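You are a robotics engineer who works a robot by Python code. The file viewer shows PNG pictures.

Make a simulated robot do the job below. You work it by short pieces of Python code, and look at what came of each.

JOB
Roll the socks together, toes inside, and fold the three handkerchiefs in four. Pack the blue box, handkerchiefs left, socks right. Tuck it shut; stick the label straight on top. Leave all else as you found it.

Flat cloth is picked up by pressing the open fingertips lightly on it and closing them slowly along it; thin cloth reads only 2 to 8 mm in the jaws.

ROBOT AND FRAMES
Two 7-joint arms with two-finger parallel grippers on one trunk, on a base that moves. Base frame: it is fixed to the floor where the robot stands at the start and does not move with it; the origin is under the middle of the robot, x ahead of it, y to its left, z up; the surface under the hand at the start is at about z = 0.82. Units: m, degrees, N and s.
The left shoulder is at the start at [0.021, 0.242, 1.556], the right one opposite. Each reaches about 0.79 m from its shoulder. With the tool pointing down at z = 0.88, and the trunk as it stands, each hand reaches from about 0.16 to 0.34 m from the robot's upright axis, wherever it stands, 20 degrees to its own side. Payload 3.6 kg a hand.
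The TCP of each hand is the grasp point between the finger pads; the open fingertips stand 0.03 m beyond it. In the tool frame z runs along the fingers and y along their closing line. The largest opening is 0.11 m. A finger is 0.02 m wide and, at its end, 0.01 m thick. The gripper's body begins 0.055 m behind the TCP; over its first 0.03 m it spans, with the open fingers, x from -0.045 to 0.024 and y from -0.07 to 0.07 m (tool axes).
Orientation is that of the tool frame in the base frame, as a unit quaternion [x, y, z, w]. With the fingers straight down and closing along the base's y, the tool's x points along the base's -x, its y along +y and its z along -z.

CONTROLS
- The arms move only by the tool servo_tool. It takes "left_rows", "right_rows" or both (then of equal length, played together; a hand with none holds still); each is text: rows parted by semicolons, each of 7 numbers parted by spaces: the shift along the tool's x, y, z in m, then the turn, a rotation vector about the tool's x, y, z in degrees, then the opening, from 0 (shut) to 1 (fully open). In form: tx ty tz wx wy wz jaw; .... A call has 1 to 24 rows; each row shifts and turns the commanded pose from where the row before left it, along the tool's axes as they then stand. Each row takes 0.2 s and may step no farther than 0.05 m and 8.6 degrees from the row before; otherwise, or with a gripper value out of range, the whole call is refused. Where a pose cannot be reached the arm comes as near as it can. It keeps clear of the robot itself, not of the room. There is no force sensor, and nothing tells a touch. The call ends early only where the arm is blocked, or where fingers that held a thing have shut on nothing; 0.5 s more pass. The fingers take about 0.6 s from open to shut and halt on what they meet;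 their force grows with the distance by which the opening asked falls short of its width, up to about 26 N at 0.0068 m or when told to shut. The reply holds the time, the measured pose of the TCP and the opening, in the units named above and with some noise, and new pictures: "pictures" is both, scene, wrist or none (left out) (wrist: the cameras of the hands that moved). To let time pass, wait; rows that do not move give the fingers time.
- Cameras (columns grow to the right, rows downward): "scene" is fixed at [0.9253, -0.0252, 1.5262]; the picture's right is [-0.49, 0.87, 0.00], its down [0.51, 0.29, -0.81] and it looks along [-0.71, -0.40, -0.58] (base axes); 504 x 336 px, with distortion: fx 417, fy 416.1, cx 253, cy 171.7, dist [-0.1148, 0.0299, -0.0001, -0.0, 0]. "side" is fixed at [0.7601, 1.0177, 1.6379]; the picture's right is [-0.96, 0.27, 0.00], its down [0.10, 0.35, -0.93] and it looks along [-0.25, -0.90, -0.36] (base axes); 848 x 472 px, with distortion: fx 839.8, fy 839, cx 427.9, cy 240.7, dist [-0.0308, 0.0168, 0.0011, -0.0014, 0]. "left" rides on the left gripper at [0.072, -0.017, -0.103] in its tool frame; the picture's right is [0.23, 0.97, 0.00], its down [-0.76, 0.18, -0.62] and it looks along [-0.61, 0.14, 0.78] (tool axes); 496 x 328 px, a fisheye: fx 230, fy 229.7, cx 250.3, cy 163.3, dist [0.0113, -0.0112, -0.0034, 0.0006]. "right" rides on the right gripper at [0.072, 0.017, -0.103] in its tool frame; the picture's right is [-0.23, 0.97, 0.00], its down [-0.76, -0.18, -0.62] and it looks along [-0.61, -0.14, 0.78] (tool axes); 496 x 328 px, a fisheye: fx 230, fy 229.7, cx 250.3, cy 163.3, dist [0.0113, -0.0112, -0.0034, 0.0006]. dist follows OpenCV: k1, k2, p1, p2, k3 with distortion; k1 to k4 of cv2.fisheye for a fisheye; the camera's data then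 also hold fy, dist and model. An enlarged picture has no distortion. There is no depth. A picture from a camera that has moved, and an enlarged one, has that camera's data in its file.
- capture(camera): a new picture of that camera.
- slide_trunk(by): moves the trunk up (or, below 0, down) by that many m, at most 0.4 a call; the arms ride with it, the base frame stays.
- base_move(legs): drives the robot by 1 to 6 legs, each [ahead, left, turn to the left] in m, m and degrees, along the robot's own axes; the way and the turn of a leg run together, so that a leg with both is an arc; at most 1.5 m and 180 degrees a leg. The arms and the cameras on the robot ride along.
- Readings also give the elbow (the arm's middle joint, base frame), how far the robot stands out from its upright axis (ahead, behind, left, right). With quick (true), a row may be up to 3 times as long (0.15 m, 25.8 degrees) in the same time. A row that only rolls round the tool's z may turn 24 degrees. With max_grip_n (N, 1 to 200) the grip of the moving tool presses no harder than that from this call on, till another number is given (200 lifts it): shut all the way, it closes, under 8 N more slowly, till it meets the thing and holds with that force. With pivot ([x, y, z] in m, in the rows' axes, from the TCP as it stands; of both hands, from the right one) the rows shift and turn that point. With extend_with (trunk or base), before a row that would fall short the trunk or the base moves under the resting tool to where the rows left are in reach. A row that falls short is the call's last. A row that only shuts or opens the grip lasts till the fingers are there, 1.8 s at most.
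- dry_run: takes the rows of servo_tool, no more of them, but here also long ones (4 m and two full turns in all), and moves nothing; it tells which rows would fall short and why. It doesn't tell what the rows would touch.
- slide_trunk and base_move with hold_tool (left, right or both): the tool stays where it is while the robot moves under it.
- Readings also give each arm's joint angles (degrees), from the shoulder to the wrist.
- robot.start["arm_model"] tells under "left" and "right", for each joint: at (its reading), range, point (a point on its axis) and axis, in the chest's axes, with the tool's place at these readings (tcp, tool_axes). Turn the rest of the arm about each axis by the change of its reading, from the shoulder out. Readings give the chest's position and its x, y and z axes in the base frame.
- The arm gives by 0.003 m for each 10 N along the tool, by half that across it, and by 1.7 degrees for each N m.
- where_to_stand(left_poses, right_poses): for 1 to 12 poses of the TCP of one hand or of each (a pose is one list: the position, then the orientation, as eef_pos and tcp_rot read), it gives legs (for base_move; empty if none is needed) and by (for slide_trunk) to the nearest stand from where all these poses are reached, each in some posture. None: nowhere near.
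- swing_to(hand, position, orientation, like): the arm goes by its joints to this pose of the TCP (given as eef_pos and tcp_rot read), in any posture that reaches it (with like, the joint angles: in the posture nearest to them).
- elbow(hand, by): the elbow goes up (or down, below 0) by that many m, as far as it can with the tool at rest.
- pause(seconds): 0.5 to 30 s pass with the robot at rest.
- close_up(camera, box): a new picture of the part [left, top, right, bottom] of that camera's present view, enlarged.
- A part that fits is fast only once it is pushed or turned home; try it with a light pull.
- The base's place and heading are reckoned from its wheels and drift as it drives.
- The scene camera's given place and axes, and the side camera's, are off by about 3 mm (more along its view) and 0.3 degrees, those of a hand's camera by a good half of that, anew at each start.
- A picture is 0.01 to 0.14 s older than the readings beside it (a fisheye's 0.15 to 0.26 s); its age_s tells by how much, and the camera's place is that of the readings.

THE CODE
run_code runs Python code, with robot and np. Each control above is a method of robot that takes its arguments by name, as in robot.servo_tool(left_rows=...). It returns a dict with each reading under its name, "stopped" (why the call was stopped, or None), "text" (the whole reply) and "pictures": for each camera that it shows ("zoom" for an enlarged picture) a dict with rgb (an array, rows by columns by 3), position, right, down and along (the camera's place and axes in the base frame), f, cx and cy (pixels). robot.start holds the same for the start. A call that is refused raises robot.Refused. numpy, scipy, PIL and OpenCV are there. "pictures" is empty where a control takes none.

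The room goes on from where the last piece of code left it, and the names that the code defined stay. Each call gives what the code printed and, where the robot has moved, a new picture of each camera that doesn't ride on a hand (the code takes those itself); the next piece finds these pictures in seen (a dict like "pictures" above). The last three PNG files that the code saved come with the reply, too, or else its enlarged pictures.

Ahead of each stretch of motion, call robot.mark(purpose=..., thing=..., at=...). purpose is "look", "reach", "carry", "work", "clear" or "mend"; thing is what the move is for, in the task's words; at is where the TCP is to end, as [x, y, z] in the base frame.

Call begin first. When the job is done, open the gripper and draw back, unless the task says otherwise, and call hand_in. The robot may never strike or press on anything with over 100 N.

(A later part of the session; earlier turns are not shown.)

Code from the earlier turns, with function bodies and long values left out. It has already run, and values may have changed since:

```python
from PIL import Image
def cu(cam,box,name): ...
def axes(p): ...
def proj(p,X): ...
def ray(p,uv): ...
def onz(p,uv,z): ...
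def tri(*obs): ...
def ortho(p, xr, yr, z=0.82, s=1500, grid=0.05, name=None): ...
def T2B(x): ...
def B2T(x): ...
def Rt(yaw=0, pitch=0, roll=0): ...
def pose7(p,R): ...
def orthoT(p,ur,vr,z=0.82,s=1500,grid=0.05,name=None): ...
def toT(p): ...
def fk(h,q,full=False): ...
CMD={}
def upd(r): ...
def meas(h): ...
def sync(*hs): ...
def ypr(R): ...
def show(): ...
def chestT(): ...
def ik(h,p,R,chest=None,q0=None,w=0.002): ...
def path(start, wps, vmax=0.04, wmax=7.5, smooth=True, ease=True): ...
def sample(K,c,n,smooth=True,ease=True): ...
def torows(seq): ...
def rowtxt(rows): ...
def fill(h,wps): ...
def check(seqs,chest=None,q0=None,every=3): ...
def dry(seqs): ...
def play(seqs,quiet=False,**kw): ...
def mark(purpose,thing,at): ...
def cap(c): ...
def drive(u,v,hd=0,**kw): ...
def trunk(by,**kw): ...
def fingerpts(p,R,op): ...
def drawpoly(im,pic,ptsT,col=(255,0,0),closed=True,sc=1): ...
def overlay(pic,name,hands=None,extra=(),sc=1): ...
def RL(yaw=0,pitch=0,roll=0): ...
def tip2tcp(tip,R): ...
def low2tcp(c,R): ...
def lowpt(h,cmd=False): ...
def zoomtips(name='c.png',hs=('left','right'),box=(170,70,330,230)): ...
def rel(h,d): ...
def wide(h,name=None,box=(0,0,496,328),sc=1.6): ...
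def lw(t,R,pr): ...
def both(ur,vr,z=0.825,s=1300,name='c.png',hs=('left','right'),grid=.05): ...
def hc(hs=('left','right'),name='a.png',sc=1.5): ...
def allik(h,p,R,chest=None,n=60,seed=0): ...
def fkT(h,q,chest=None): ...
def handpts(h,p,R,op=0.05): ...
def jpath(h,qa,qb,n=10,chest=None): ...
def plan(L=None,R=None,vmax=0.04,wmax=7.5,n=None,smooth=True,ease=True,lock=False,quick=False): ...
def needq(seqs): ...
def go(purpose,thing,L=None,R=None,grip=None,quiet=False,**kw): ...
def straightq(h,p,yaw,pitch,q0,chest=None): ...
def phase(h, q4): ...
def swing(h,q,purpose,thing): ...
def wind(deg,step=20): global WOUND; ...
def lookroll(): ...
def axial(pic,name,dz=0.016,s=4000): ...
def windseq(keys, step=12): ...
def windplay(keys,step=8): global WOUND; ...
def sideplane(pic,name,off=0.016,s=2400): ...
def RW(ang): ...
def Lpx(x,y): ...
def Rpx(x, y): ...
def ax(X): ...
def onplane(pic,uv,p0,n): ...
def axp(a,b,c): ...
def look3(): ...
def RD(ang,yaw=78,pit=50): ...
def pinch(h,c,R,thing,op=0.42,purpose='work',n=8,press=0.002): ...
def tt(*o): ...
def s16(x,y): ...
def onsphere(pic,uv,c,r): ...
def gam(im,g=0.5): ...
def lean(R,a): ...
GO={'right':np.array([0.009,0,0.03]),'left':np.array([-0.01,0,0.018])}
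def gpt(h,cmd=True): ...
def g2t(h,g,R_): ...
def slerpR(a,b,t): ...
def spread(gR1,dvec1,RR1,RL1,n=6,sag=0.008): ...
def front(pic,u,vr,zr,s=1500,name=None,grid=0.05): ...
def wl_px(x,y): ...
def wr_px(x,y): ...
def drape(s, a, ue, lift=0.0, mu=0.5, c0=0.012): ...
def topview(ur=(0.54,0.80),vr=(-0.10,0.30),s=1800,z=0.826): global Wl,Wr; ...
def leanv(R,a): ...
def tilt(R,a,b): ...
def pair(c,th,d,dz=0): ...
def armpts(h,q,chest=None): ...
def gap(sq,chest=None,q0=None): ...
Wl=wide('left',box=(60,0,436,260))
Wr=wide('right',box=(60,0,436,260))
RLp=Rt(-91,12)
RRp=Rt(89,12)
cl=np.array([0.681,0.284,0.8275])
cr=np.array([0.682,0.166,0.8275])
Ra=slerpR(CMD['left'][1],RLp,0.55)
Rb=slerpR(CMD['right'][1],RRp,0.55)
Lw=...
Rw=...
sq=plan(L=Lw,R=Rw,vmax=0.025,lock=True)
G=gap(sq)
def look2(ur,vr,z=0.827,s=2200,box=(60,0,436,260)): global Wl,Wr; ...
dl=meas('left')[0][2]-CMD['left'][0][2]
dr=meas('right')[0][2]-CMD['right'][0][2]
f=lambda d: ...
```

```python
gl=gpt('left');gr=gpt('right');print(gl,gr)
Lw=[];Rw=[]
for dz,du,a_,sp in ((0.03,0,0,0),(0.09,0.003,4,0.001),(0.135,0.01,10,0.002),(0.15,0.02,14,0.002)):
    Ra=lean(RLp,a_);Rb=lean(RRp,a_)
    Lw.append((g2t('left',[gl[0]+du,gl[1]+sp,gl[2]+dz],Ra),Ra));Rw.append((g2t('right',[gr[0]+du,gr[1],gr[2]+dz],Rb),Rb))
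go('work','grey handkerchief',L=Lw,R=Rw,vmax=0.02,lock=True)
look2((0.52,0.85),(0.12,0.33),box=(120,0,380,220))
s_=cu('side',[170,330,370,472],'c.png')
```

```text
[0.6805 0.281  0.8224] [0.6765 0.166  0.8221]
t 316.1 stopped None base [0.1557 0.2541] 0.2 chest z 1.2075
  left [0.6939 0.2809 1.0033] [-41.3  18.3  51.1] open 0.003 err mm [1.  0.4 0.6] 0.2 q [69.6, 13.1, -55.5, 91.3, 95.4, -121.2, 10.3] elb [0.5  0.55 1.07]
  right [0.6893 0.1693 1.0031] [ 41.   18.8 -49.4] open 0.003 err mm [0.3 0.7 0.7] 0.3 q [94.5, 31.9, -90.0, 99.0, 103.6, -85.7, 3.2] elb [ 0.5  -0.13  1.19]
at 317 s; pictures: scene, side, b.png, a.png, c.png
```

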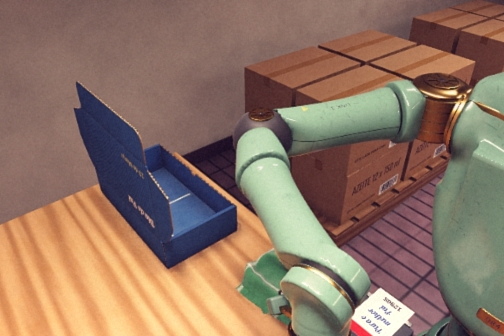

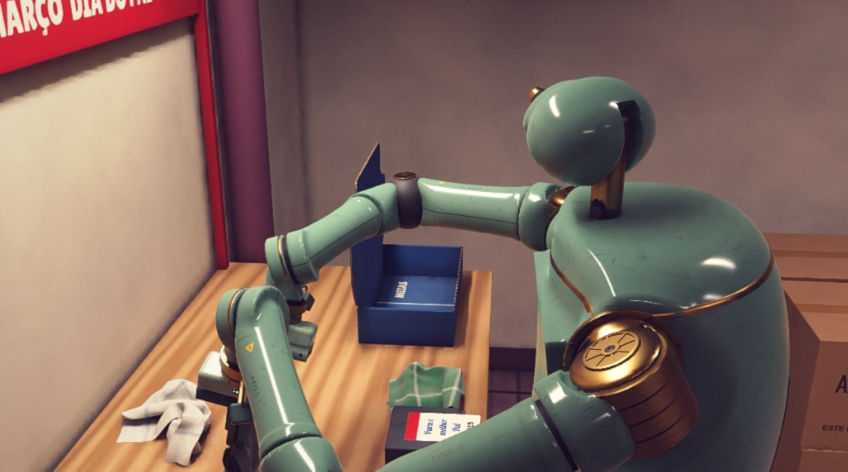

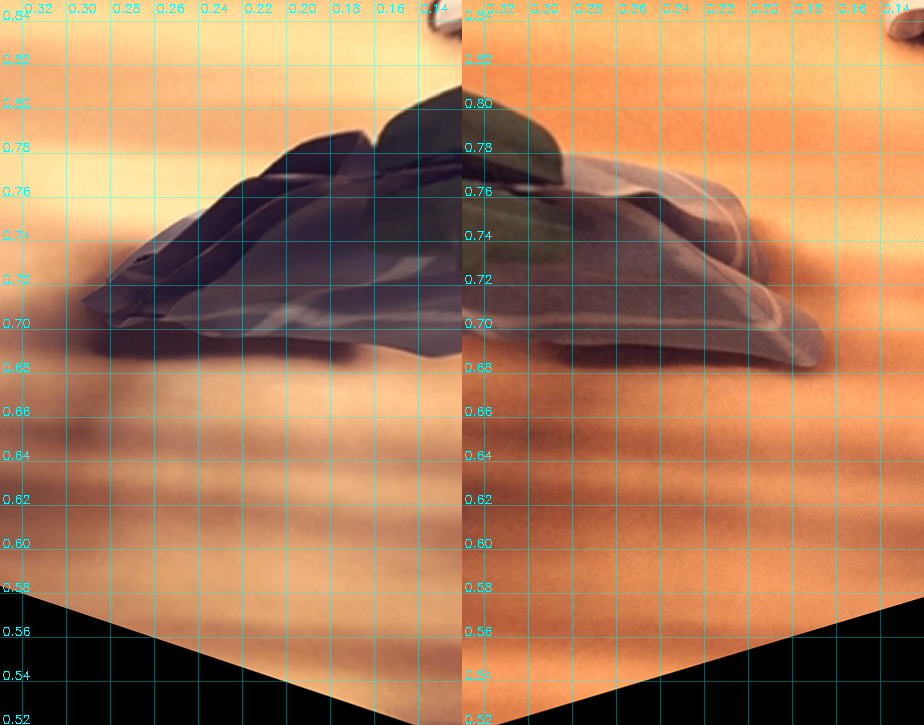

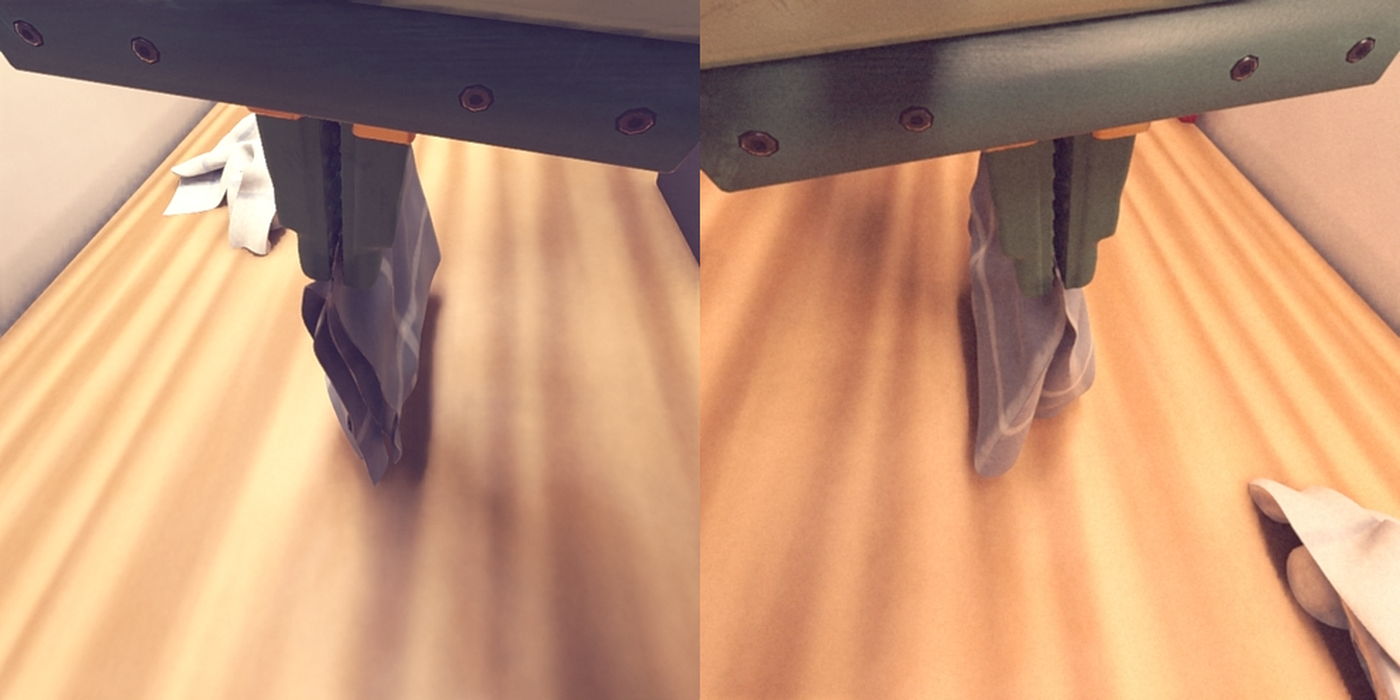

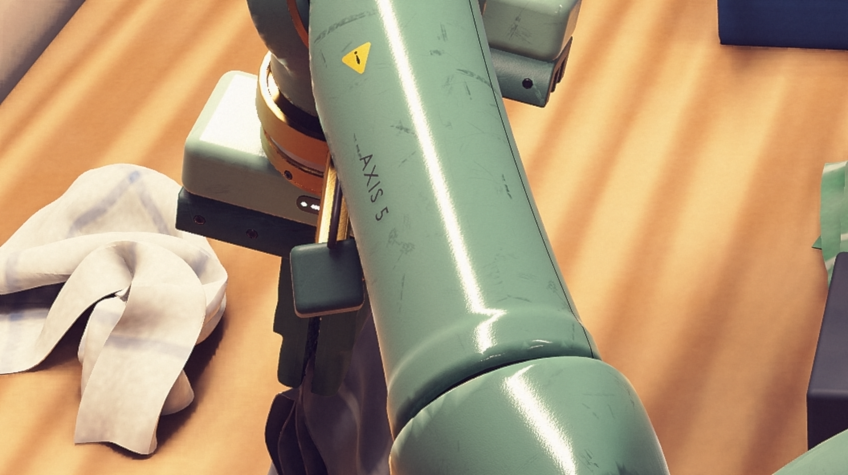

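```python
a=wide('left',box=(190,20,300,130));b=wide('right',box=(190,20,300,130))
Image.fromarray(np.hstack([gam(a['rgb'][::-1,::-1],.5),gam(b['rgb'][::-1,::-1],.7)])).resize((1600,800),Image.LANCZOS).save('a.png')
```

```text
at 317 s; pictures: a.png
```

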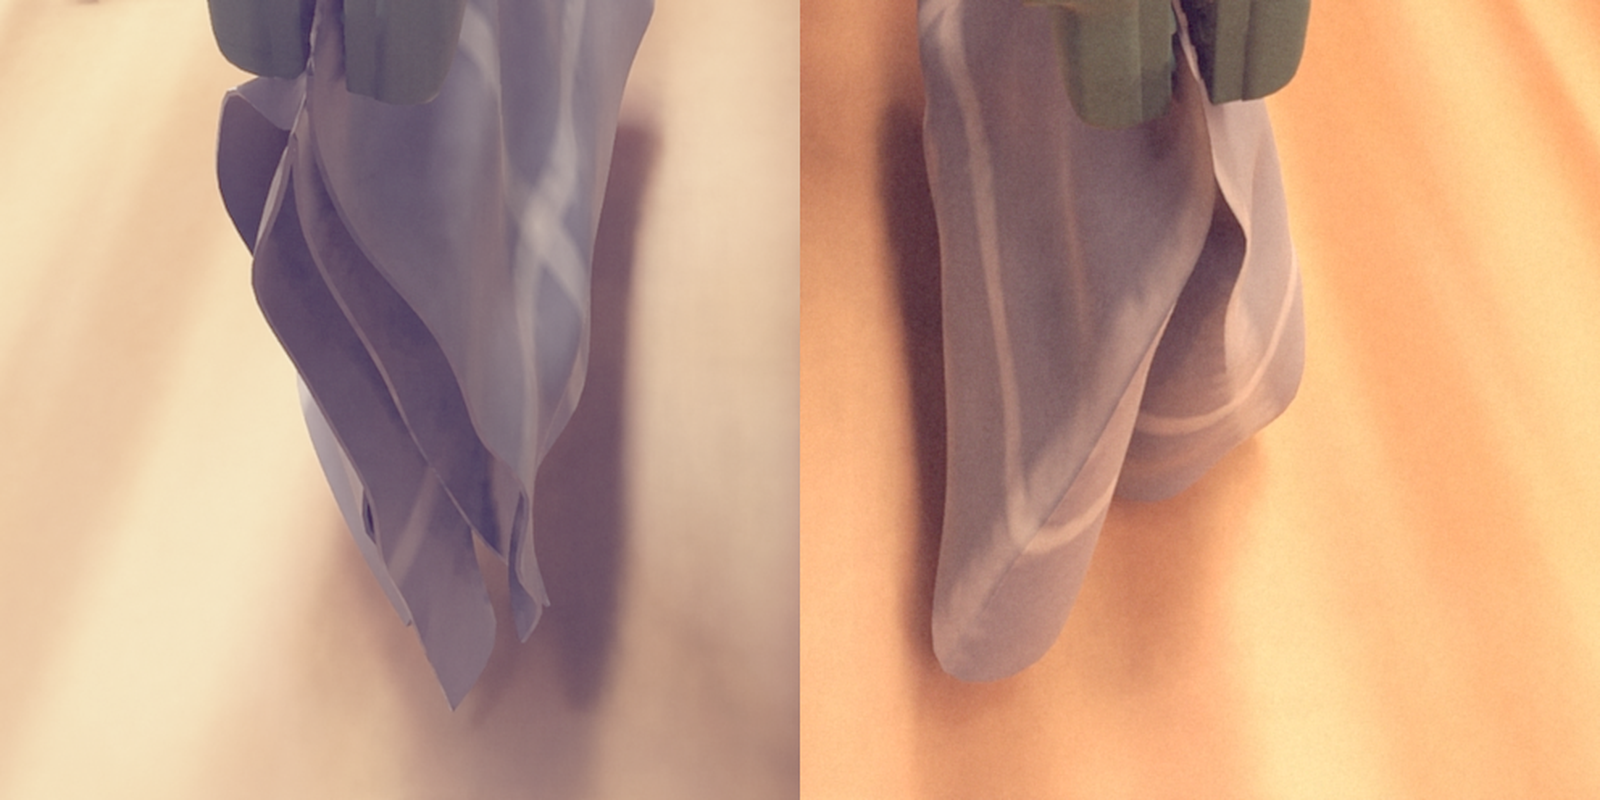

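```python
mark('carry','grey handkerchief',[0.694,0.05,1.003]);drive(0.156,0.025)
gl=gpt('left');gr=gpt('right');print(gl,gr);dv=gl[1]-gr[1];du=gl[0]-gr[0]
def laypath(u0,vc,z0,prof,RLb,RRb,dv,du=0.0):
    Lw=[];Rw=[]
    for o,hh,a_ in prof:
        Ra=lean(RLb,a_);Rb=lean(RRb,a_)
        Lw.append((g2t('left',[u0-o+du/2,vc+dv/2,z0+hh],Ra),Ra));Rw.append((g2t('right',[u0-o-du/2,vc-dv/2,z0+hh],Rb),Rb))
    return Lw,Rw
prof=[(0,0.138,22),(0.025,0.115,24),(0.055,0.091,22),(0.085,0.061,17),(0.110,0.032,11)]
Lw,Rw=laypath(0.738,-0.028,0.824,prof,RLp,RRp,dv,du)
sq=plan(L=Lw,R=Rw,vmax=0.018,lock=True);print(len(sq['left']));qq=check(sq,every=6);G=gap(sq)
def boxdist(P,lo,hi): return np.linalg.norm(np.maximum(0,np.maximum(np.array(lo)-P,P-np.array(hi))),axis=1)
OB={'disp':([0.365,0.04,0.8],[0.535,0.165,0.899]),'wing':([0.615,-0.31,0.90],[0.632,-0.24,1.06]),'lid':([0.615,-0.66,0.82],[0.635,-0.305,1.155]),'lwall':([0.427,-0.305,0.8],[0.63,-0.293,0.904]),'fwall':([0.425,-0.65,0.8],[0.437,-0.293,0.904]),'rwall':([0.427,-0.651,0.8],[0.63,-0.639,0.904])}
def densehand(h,p,R,op):
    sy=-1 if h=='left' else 1
    g=lambda xs,ys,zs:[[x,y,z] for x in xs for y in ys for z in zs];ls=np.linspace
    L=g((-.01,.01),(-op/2-.011,op/2+.011),ls(0.028,0.015,2))+g((-.012,.012),(-op/2-.016,op/2+.016),ls(0.012,-0.055,7))
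    L+=g(ls(-.024,.024,3),ls(-.07,.07,11),ls(-.055,-.105,4))+g((-.046,),(-.02,0,.02),ls(-.055,-.105,3))
    L+=[[.072+x,.017*sy+y,-.103+z] for x in(-.012,.008,.028) for y in(-.02,0,.02) for z in(-.028,-0.008,.012)]
    L+=[[.045*np.cos(a),.045*np.sin(a),z] for a in np.arange(12)*np.pi/6 for z in(-.13,-.16,-.19)]
    return p+np.array(L)@R.T
def clear(sq,names=None,chest=None,q0=None):
    res={}
    for h,s in sq.items():
        q=None if q0 is None else q0[h];best={}
        for i,(p,R_,j) in enumerate(s):
            q,e,el=ik(h,p,R_,chest,q);A=armpts(h,q,chest)[0];H=densehand(h,p,R_,j*0.11)
            for k,(lo,hi) in OB.items():
                if names and k not in names: continue
                dh=boxdist(H,lo,hi).min();da=boxdist(A,lo,hi).min()-0.05
                d=min(dh,da)
                if k not in best or d<best[k][0]: best[k]=(round(float(d),3),i,'hand' if dh<da else 'arm')
        print(h,{k:v for k,v in best.items() if v[0]<0.06});res[h]=min(v[0] for v in best.values())
    return min(res.values())
clear(sq)
```

```text
t 318.8 stopped None base [0.1558 0.0188] -0.1 chest z 1.2076
  left [0.6944 0.0384 1.003 ] [-41.7  18.2  50.8] open 0.003 err mm [0. 0. 0.] 0.0 q [69.5, 13.1, -55.5, 91.3, 95.4, -121.2, 10.2] elb [0.51 0.3  1.07]
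  right [ 0.689  -0.0734  1.0028] [ 40.8  18.6 -49.4] open 0.003 err mm [0. 0. 0.] 0.0 q [94.4, 31.9, -90.0, 99.0, 103.6, -85.7, 3.2] elb [ 0.5  -0.37  1.19]
[0.702  0.041  0.9727] [ 0.6966 -0.0759  0.9725]
13
left 0 [0.694 0.038 1.003] [  70.   13.  -55.   91.   95. -121.   10.] 0.0 [0.51 0.3  1.07]
left 6 [0.687 0.028 0.955] [  60.   13.  -57.   97.   75. -112.    5.] 0.0 [0.48 0.31 1.03]
left 12 [0.625 0.028 0.887] [  53.   15.  -60.   99.   80. -113.   10.] 0.0001 [0.46 0.31 1.  ]
left worst 0.0002
right 0 [ 0.689 -0.073  1.003] [ 94.  32. -90.  99. 104. -86.   3.] 0.0 [ 0.5  -0.37  1.19]
right 6 [ 0.682 -0.084  0.955] [ 87.  36. -92. 107.  83. -78.   7.] 0.0 [ 0.49 -0.39  1.16]
right 12 [ 0.619 -0.084  0.887] [ 81.  36. -96. 109.  86. -77.   8.] 0.0001 [ 0.48 -0.39  1.13]
right worst 0.0001
gaps arm-arm, arm-hand, hand-hand [0.066 0.068 0.045] [3 5 0]
left {'disp': (0.025, 12, 'hand')}
right {'wing': (0.027, 12, 'arm'), 'lid': (0.016, 3, 'arm')}
at 319 s; pictures: scene, side
```

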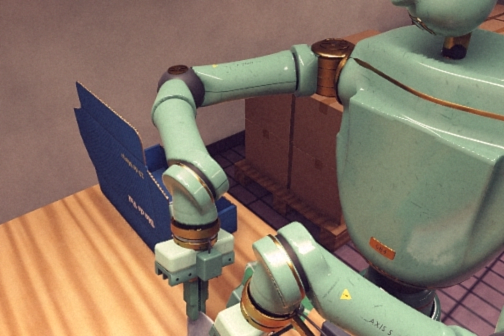

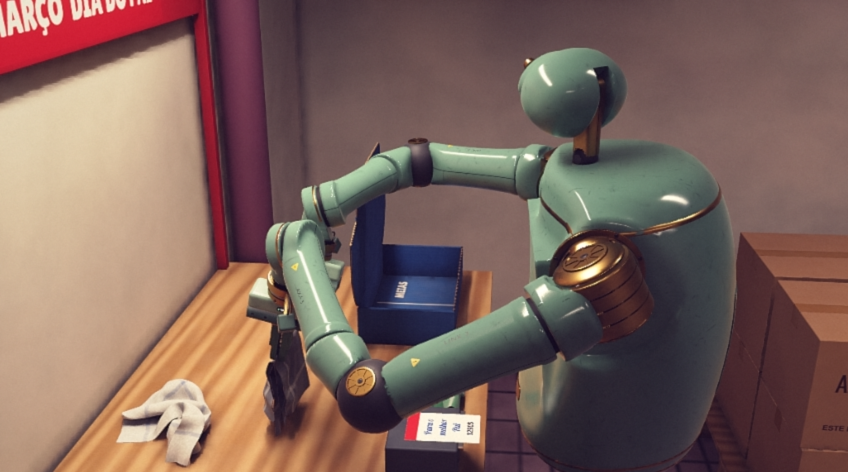

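```python
Lw,Rw=laypath(0.735,-0.02,0.824,prof,RLp,RRp,dv,du)
sq=plan(L=Lw,R=Rw,vmax=0.016,lock=True);assert clear(sq)>0.012
go('work','grey handkerchief',L=Lw,R=Rw,vmax=0.016,lock=True)
look2((0.56,0.80),(-0.12,0.08),box=(120,0,380,220))
s_=cu('side',[220,350,380,472],'c.png')
```

```text
left {'disp': (0.024, 13, 'hand')}
right {'wing': (0.031, 13, 'arm'), 'lid': (0.019, 2, 'arm')}
t 321.8 stopped None base [0.1557 0.0192] -0.1 chest z 1.2075
  left [0.6216 0.035  0.8857] [-47.6  16.2  44.6] open 0.003 err mm [-0.1 -0.9 -0.9] 0.3 q [52.7, 16.7, -60.4, 101.1, 80.6, -112.6, 10.1] elb [0.45 0.32 1.  ]
  right [ 0.6158 -0.0757  0.8867] [ 47.4  16.6 -42.5] open 0.003 err mm [-0.5  0.1  0. ] 0.3 q [80.9, 35.3, -95.4, 109.2, 85.6, -78.1, 10.4] elb [ 0.48 -0.38  1.13]
at 322 s; pictures: scene, side, b.png, a.png, c.png
```

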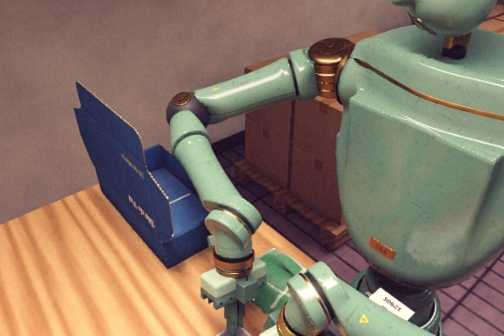

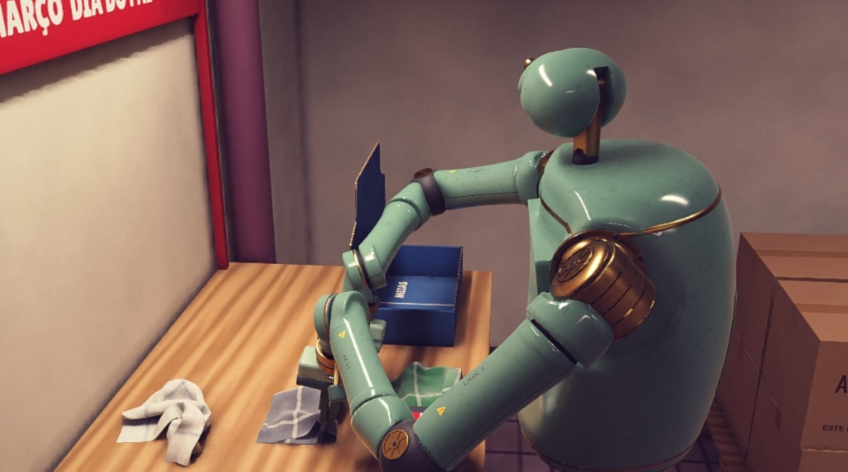

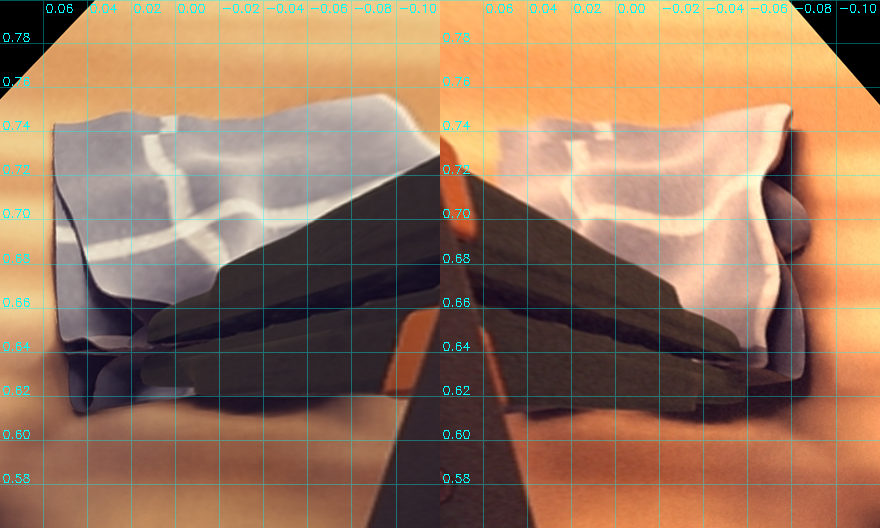

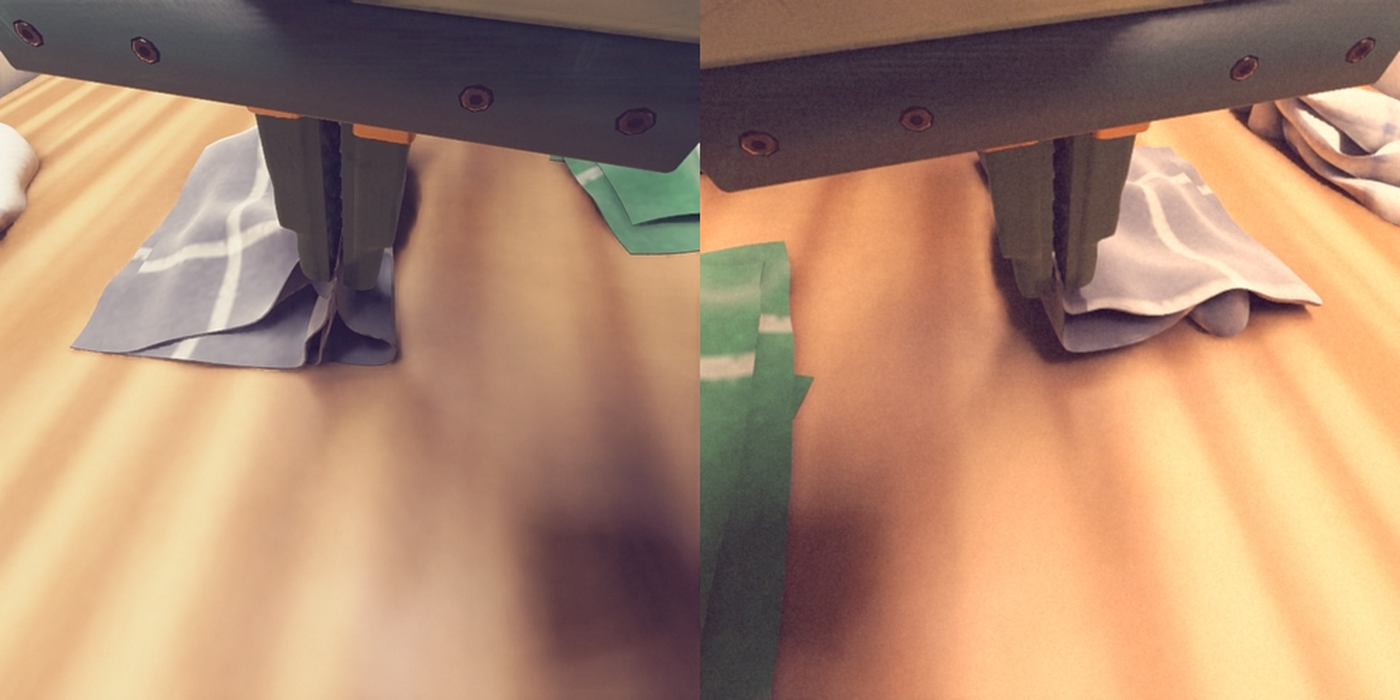

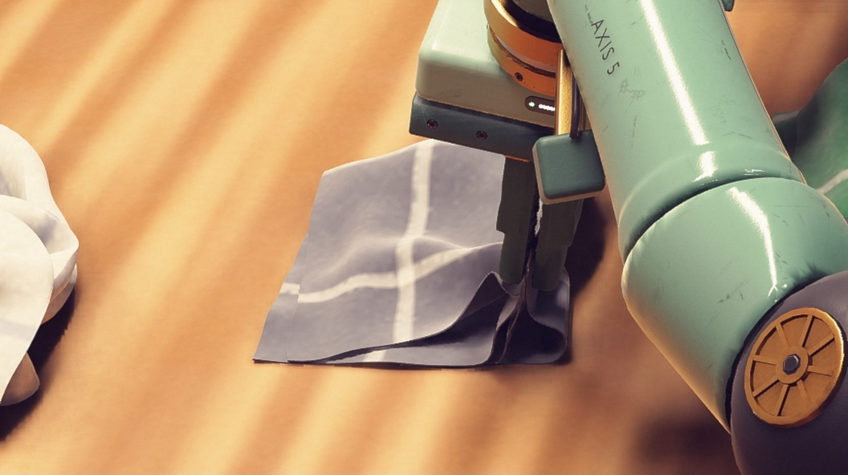

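```python
prof=[(0.095,0.065,15),(0.078,0.102,20)]
Lw,Rw=laypath(0.735,-0.02,0.824,prof,RLp,RRp,dv,du)
go('mend','grey handkerchief',L=Lw,R=Rw,vmax=0.018,lock=True)
look2((0.56,0.80),(-0.12,0.08),box=(120,0,380,220))
s_=cu('side',[220,350,380,472],'c.png')
```

```text
t 323.6 stopped None base [0.1557 0.0192] -0.1 chest z 1.2075
  left [0.6491 0.0355 0.9556] [-31.8  23.   61.6] open 0.003 err mm [ 0.1 -0.3  0.3] 0.3 q [59.9, 17.0, -59.2, 105.4, 81.9, -117.0, 13.9] elb [0.48 0.32 1.03]
  right [ 0.6432 -0.0756  0.956 ] [ 31.8  23.3 -59.1] open 0.003 err mm [-0.4  0.3  0.7] 0.3 q [87.8, 36.4, -92.6, 113.2, 85.6, -82.4, 13.9] elb [ 0.49 -0.39  1.16]
at 324 s; pictures: scene, side, b.png, a.png, c.png
```

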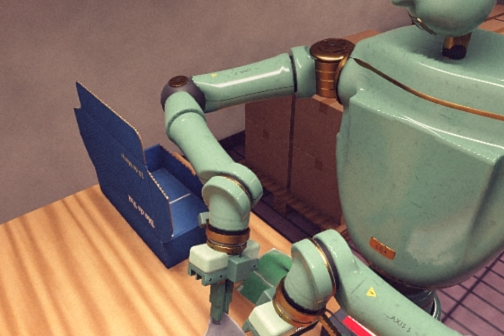

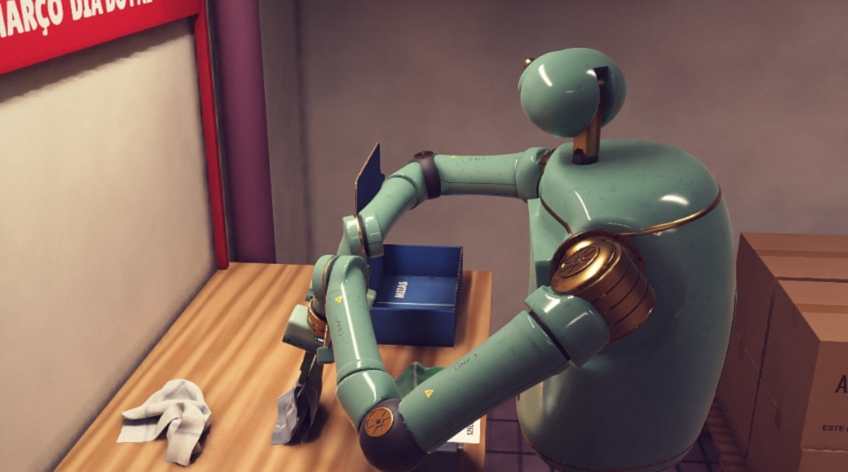

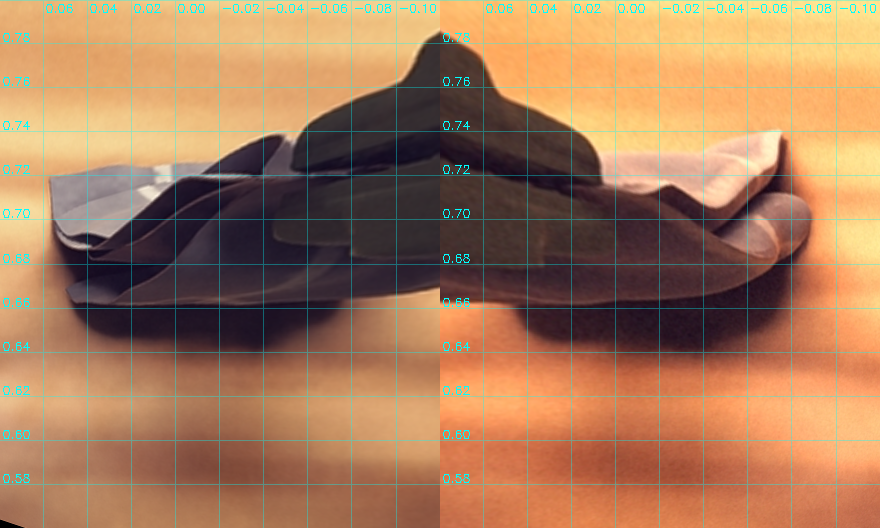

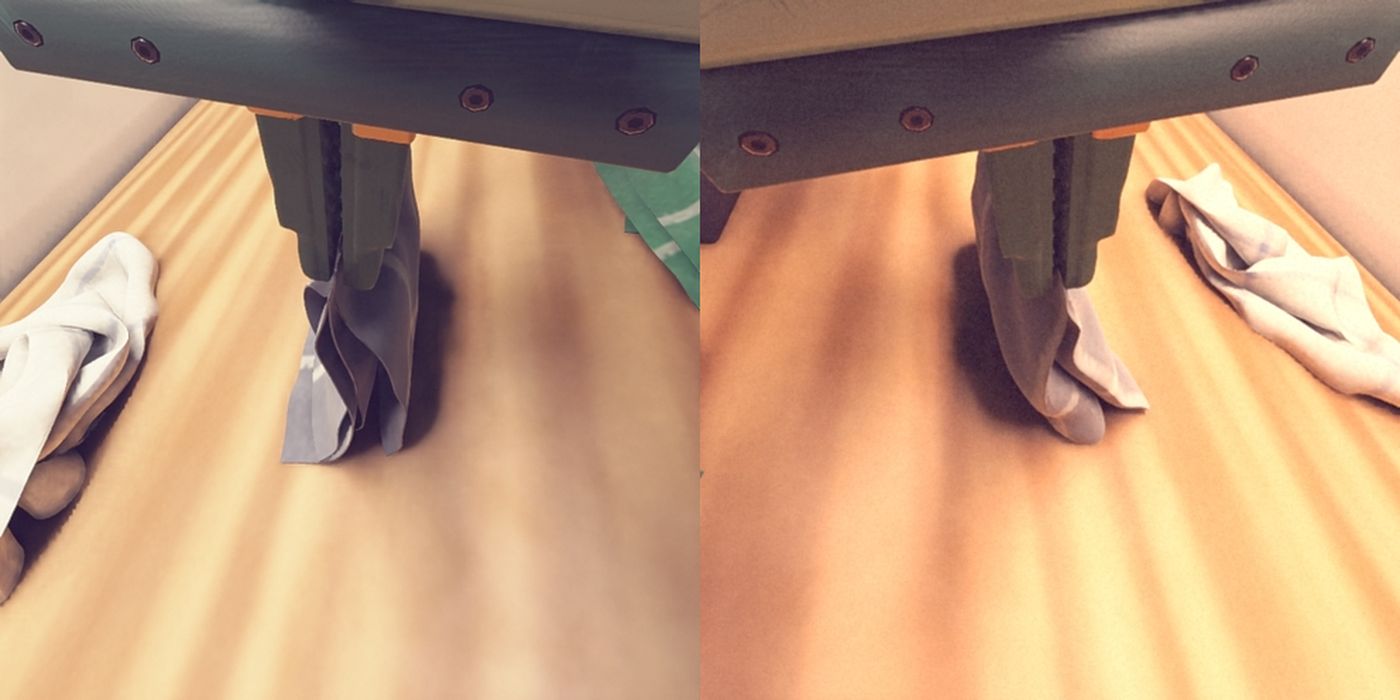

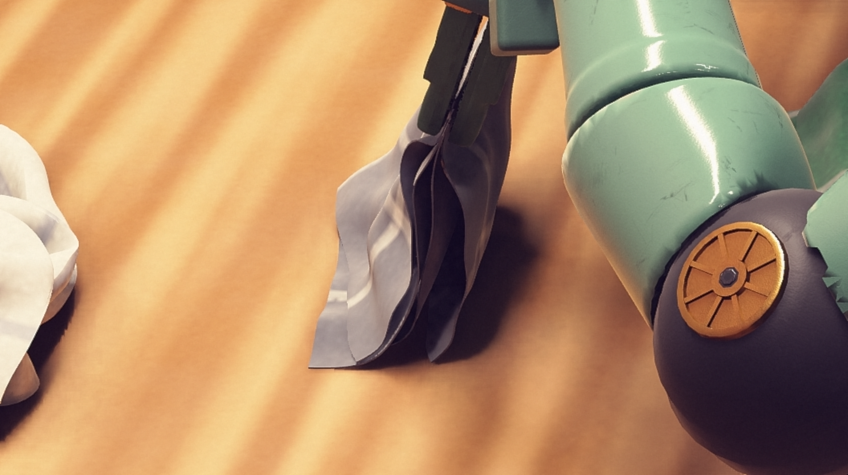

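```python
prof=[(0.092,0.132,22),(0.04,0.142,27),(0.0,0.136,31)]
Lw,Rw=laypath(0.765,-0.018,0.824,prof,RLp,RRp,dv,du)
sq=plan(L=Lw,R=Rw,vmax=0.022,lock=True);assert clear(sq)>0.012
go('mend','grey handkerchief',L=Lw,R=Rw,vmax=0.022,lock=True,quiet=True)
prof=[(0.012,0.122,31),(0.036,0.106,30),(0.083,0.091,27),(0.120,0.063,22),(0.152,0.036,17)]
Lw,Rw=laypath(0.765,-0.018,0.824,prof,RLp,RRp,dv,du)
sq=plan(L=Lw,R=Rw,vmax=0.018,lock=True);assert clear(sq)>0.01
go('work','grey handkerchief',L=Lw,R=Rw,vmax=0.018,lock=True)
look2((0.56,0.80),(-0.12,0.08),box=(120,0,380,220))
s_=cu('side',[220,350,380,472],'c.png')
```

```text
left {}
right {'wing': (0.04, 0, 'hand'), 'lid': (0.018, 7, 'arm')}
left {'disp': (0.017, 11, 'hand')}
right {'wing': (0.037, 3, 'arm'), 'lid': (0.018, 0, 'arm')}
t 329.0 stopped None base [0.1557 0.0192] -0.1 chest z 1.2069
  left [0.6066 0.0382 0.8894] [-35.8  20.8  57. ] open 0.003 err mm [ 0.1  0.3 -0.4] 0.3 q [50.2, 19.0, -61.8, 108.8, 73.7, -112.4, 13.1] elb [0.44 0.33 0.99]
  right [ 0.6007 -0.0737  0.8898] [ 35.2  20.7 -55.5] open 0.003 err mm [-0.5  0.2 -0.1] 0.3 q [79.7, 36.6, -96.1, 116.2, 76.3, -80.2, 18.3] elb [ 0.48 -0.39  1.12]
at 329 s; pictures: scene, side, b.png, a.png, c.png
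```

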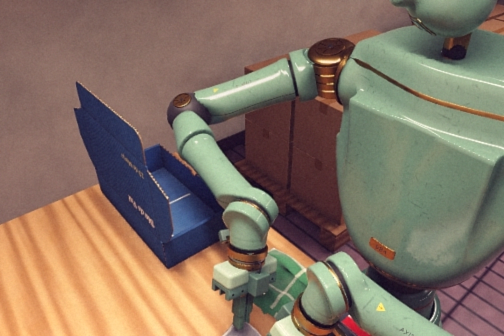

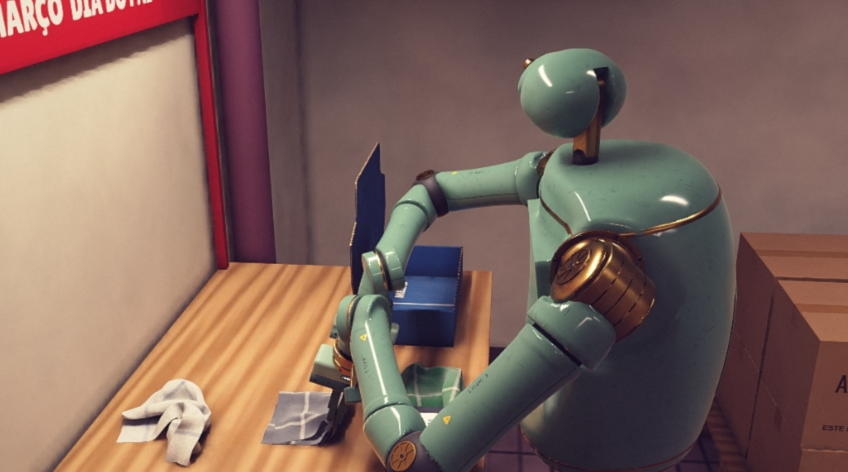

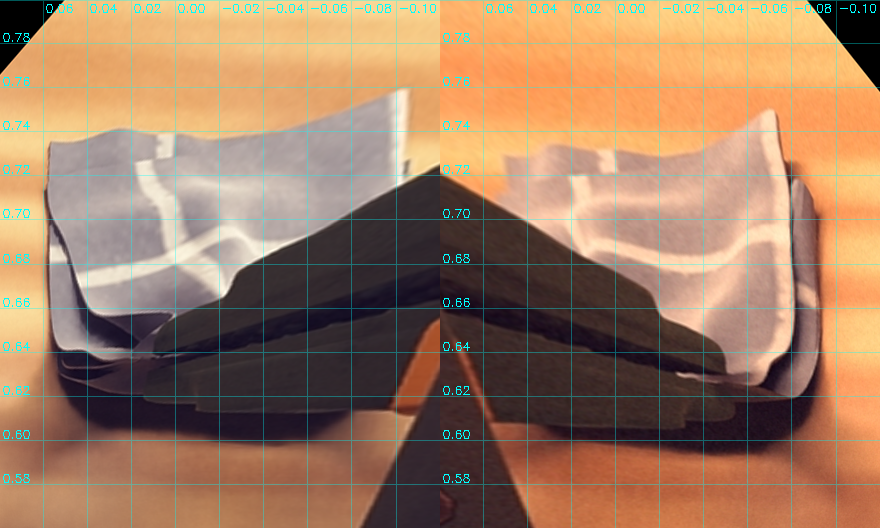

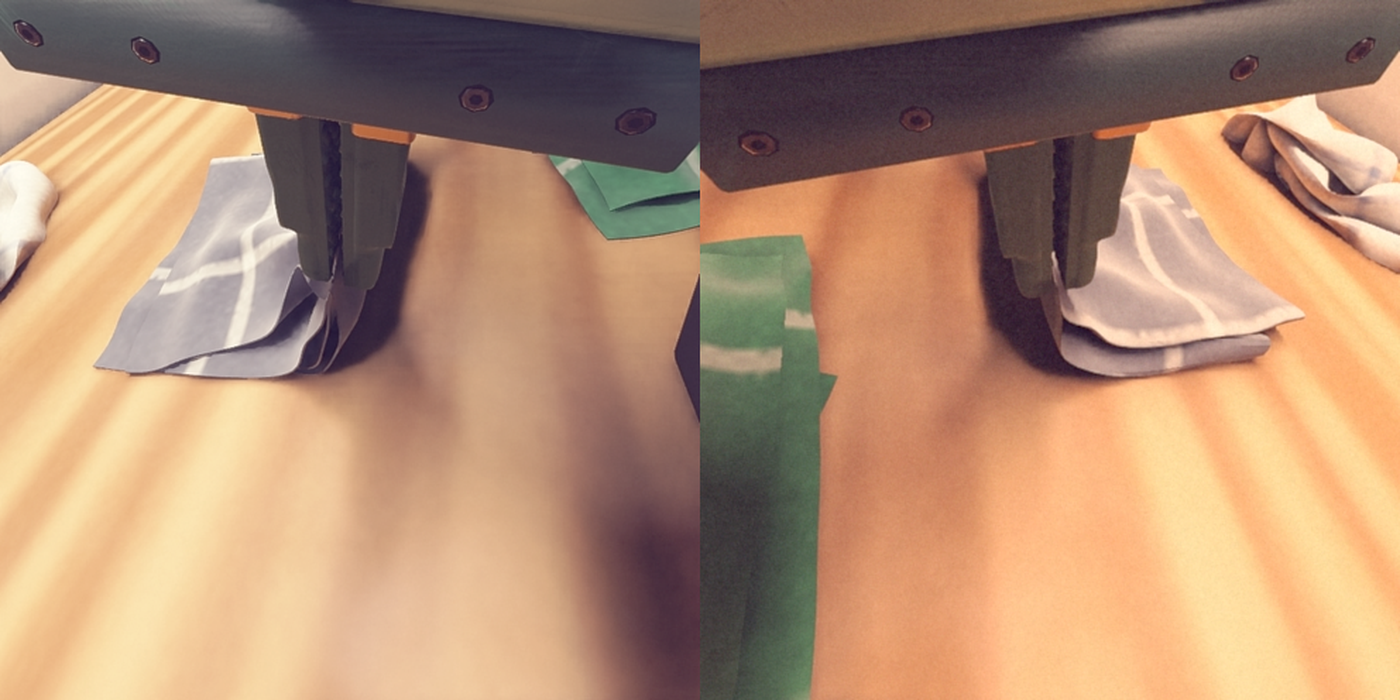

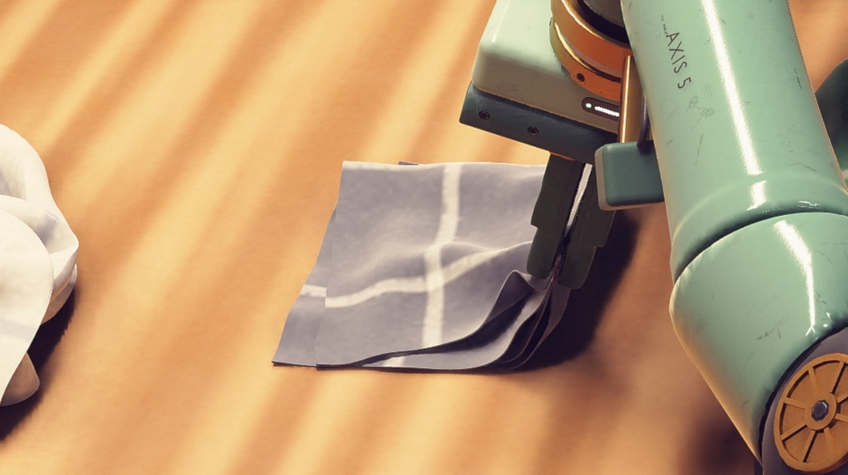

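```python
go('clear','grey handkerchief',L=[(rel('left',[-0.003,0,0.001]),None,0.5),(rel('left',[-0.008,0,0.014]),None,0.5),(rel('left',[-0.004,0.012,0.055]),None,0.45),(rel('left',[0.03,0.04,0.10]),tilt(Rt(-75),24,-12),0.42)],
   R=[(rel('right',[-0.003,0,0.001]),None,0.5),(rel('right',[-0.008,0,0.014]),None,0.5),(rel('right',[-0.004,0,0.055]),None,0.45),(rel('right',[0.03,0.0,0.10]),tilt(Rt(72),24,12),0.42)],n=7,ease=False,lock=True)
look2((0.56,0.80),(-0.12,0.08),box=(60,0,436,260))
s_=cu('side',[220,350,380,472],'c.png')
```

```text
t 330.9 stopped None base [0.1557 0.0192] -0.1 chest z 1.2079
  left [0.6358 0.078  0.9902] [-26.8  26.8  48.2] open 0.046 err mm [-0.8  0.1  0.4] 0.1 q [58.8, 23.7, -54.8, 116.6, 85.6, -123.2, 36.2] elb [0.47 0.36 1.03]
  right [ 0.6308 -0.0741  0.99  ] [ 26.4  26.8 -45.7] open 0.046 err mm [-0.4 -0.2  0.1] 0.1 q [90.5, 37.5, -91.0, 119.7, 85.4, -87.6, 39.4] elb [ 0.49 -0.39  1.17]
at 331 s; pictures: scene, side, b.png, a.png, c.png
```

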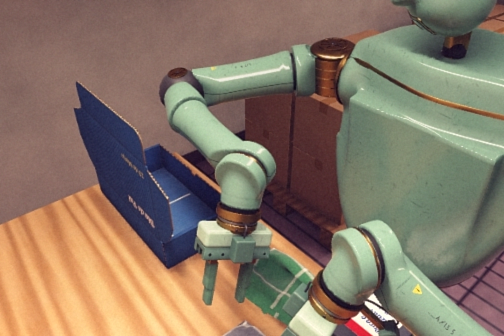

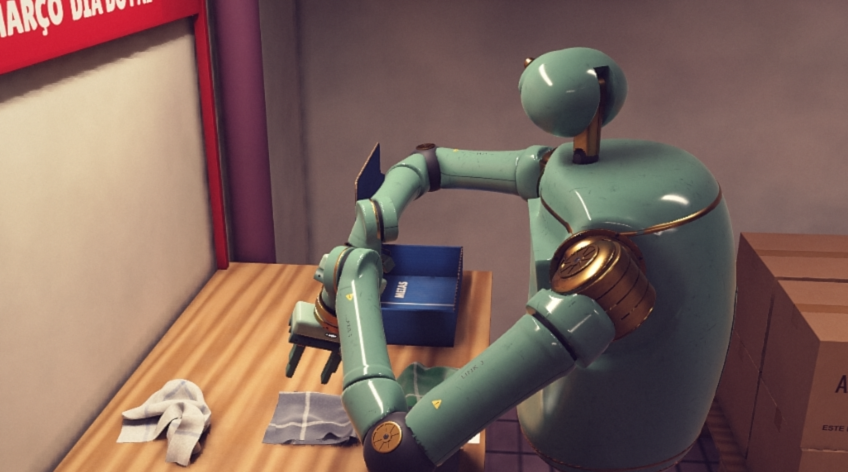

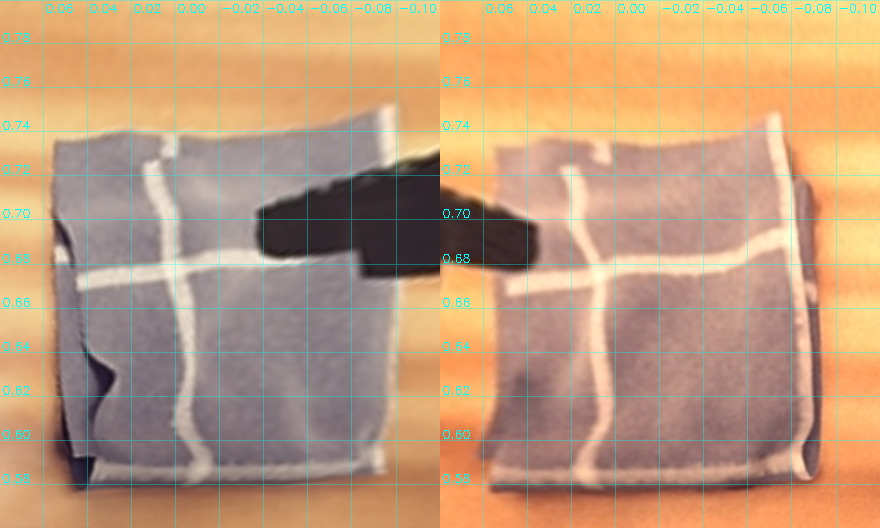

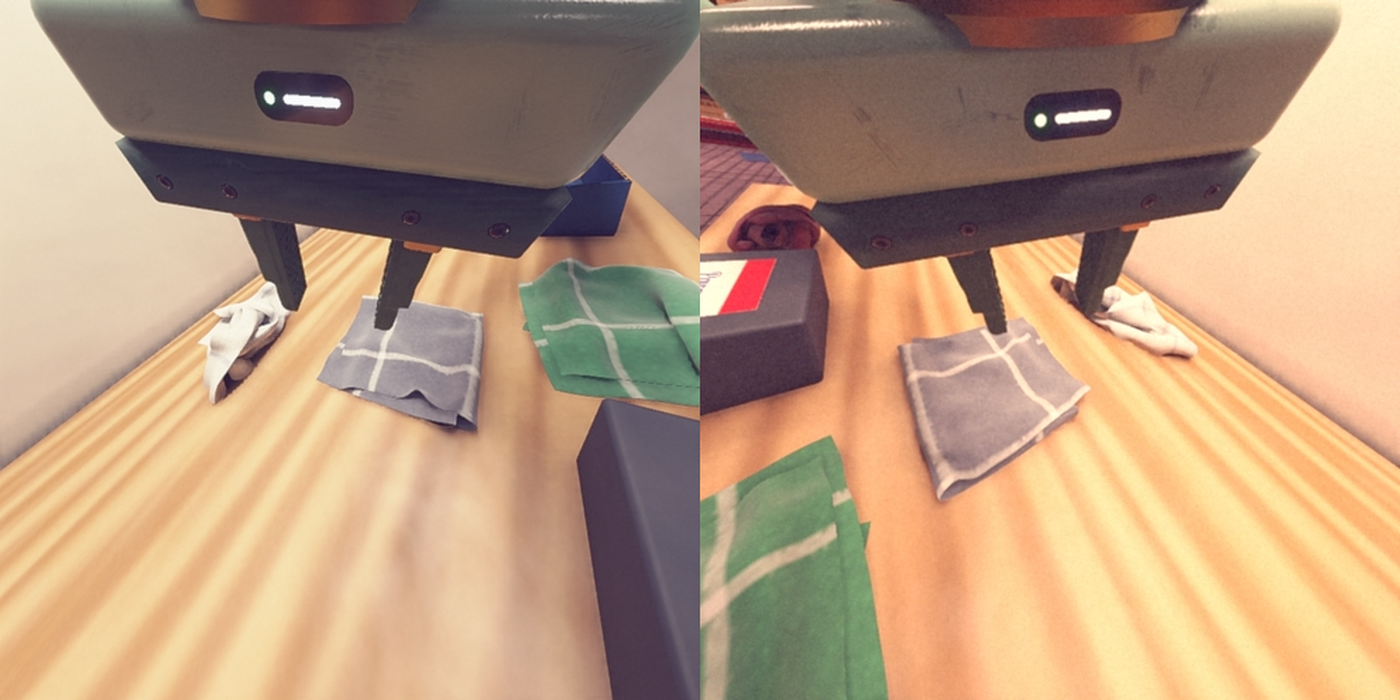

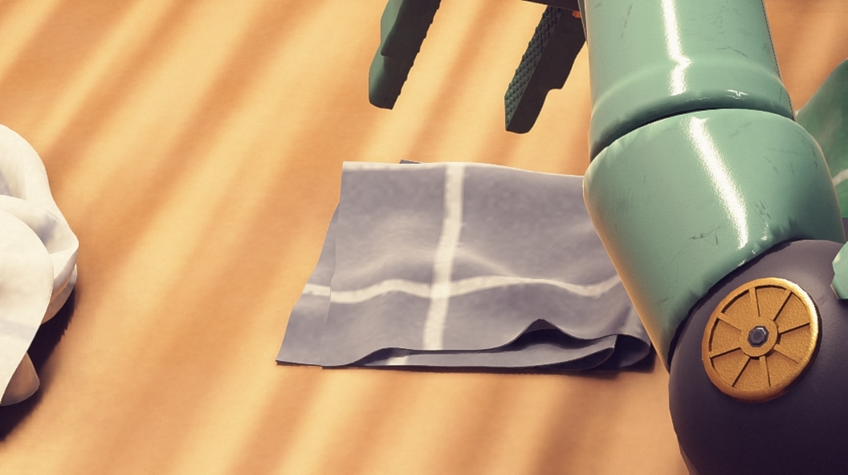

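```python
s_=cu('side',[105,370,225,472],'c.png')
a=wide('left',box=(280,60,380,180));b=wide('right',box=(110,100,230,190))
Image.fromarray(np.hstack([gam(a['rgb'][::-1,::-1],1.3),gam(b['rgb'][::-1,::-1],1.3)])).resize((1600,800),Image.LANCZOS).save('a.png')
orthoT(s_,(0.78,1.04),(-0.18,0.18),z=0.822,s=2600,grid=0.02,name='b.png');
```

```text
at 331 s; pictures: c.png, a.png, b.png
```

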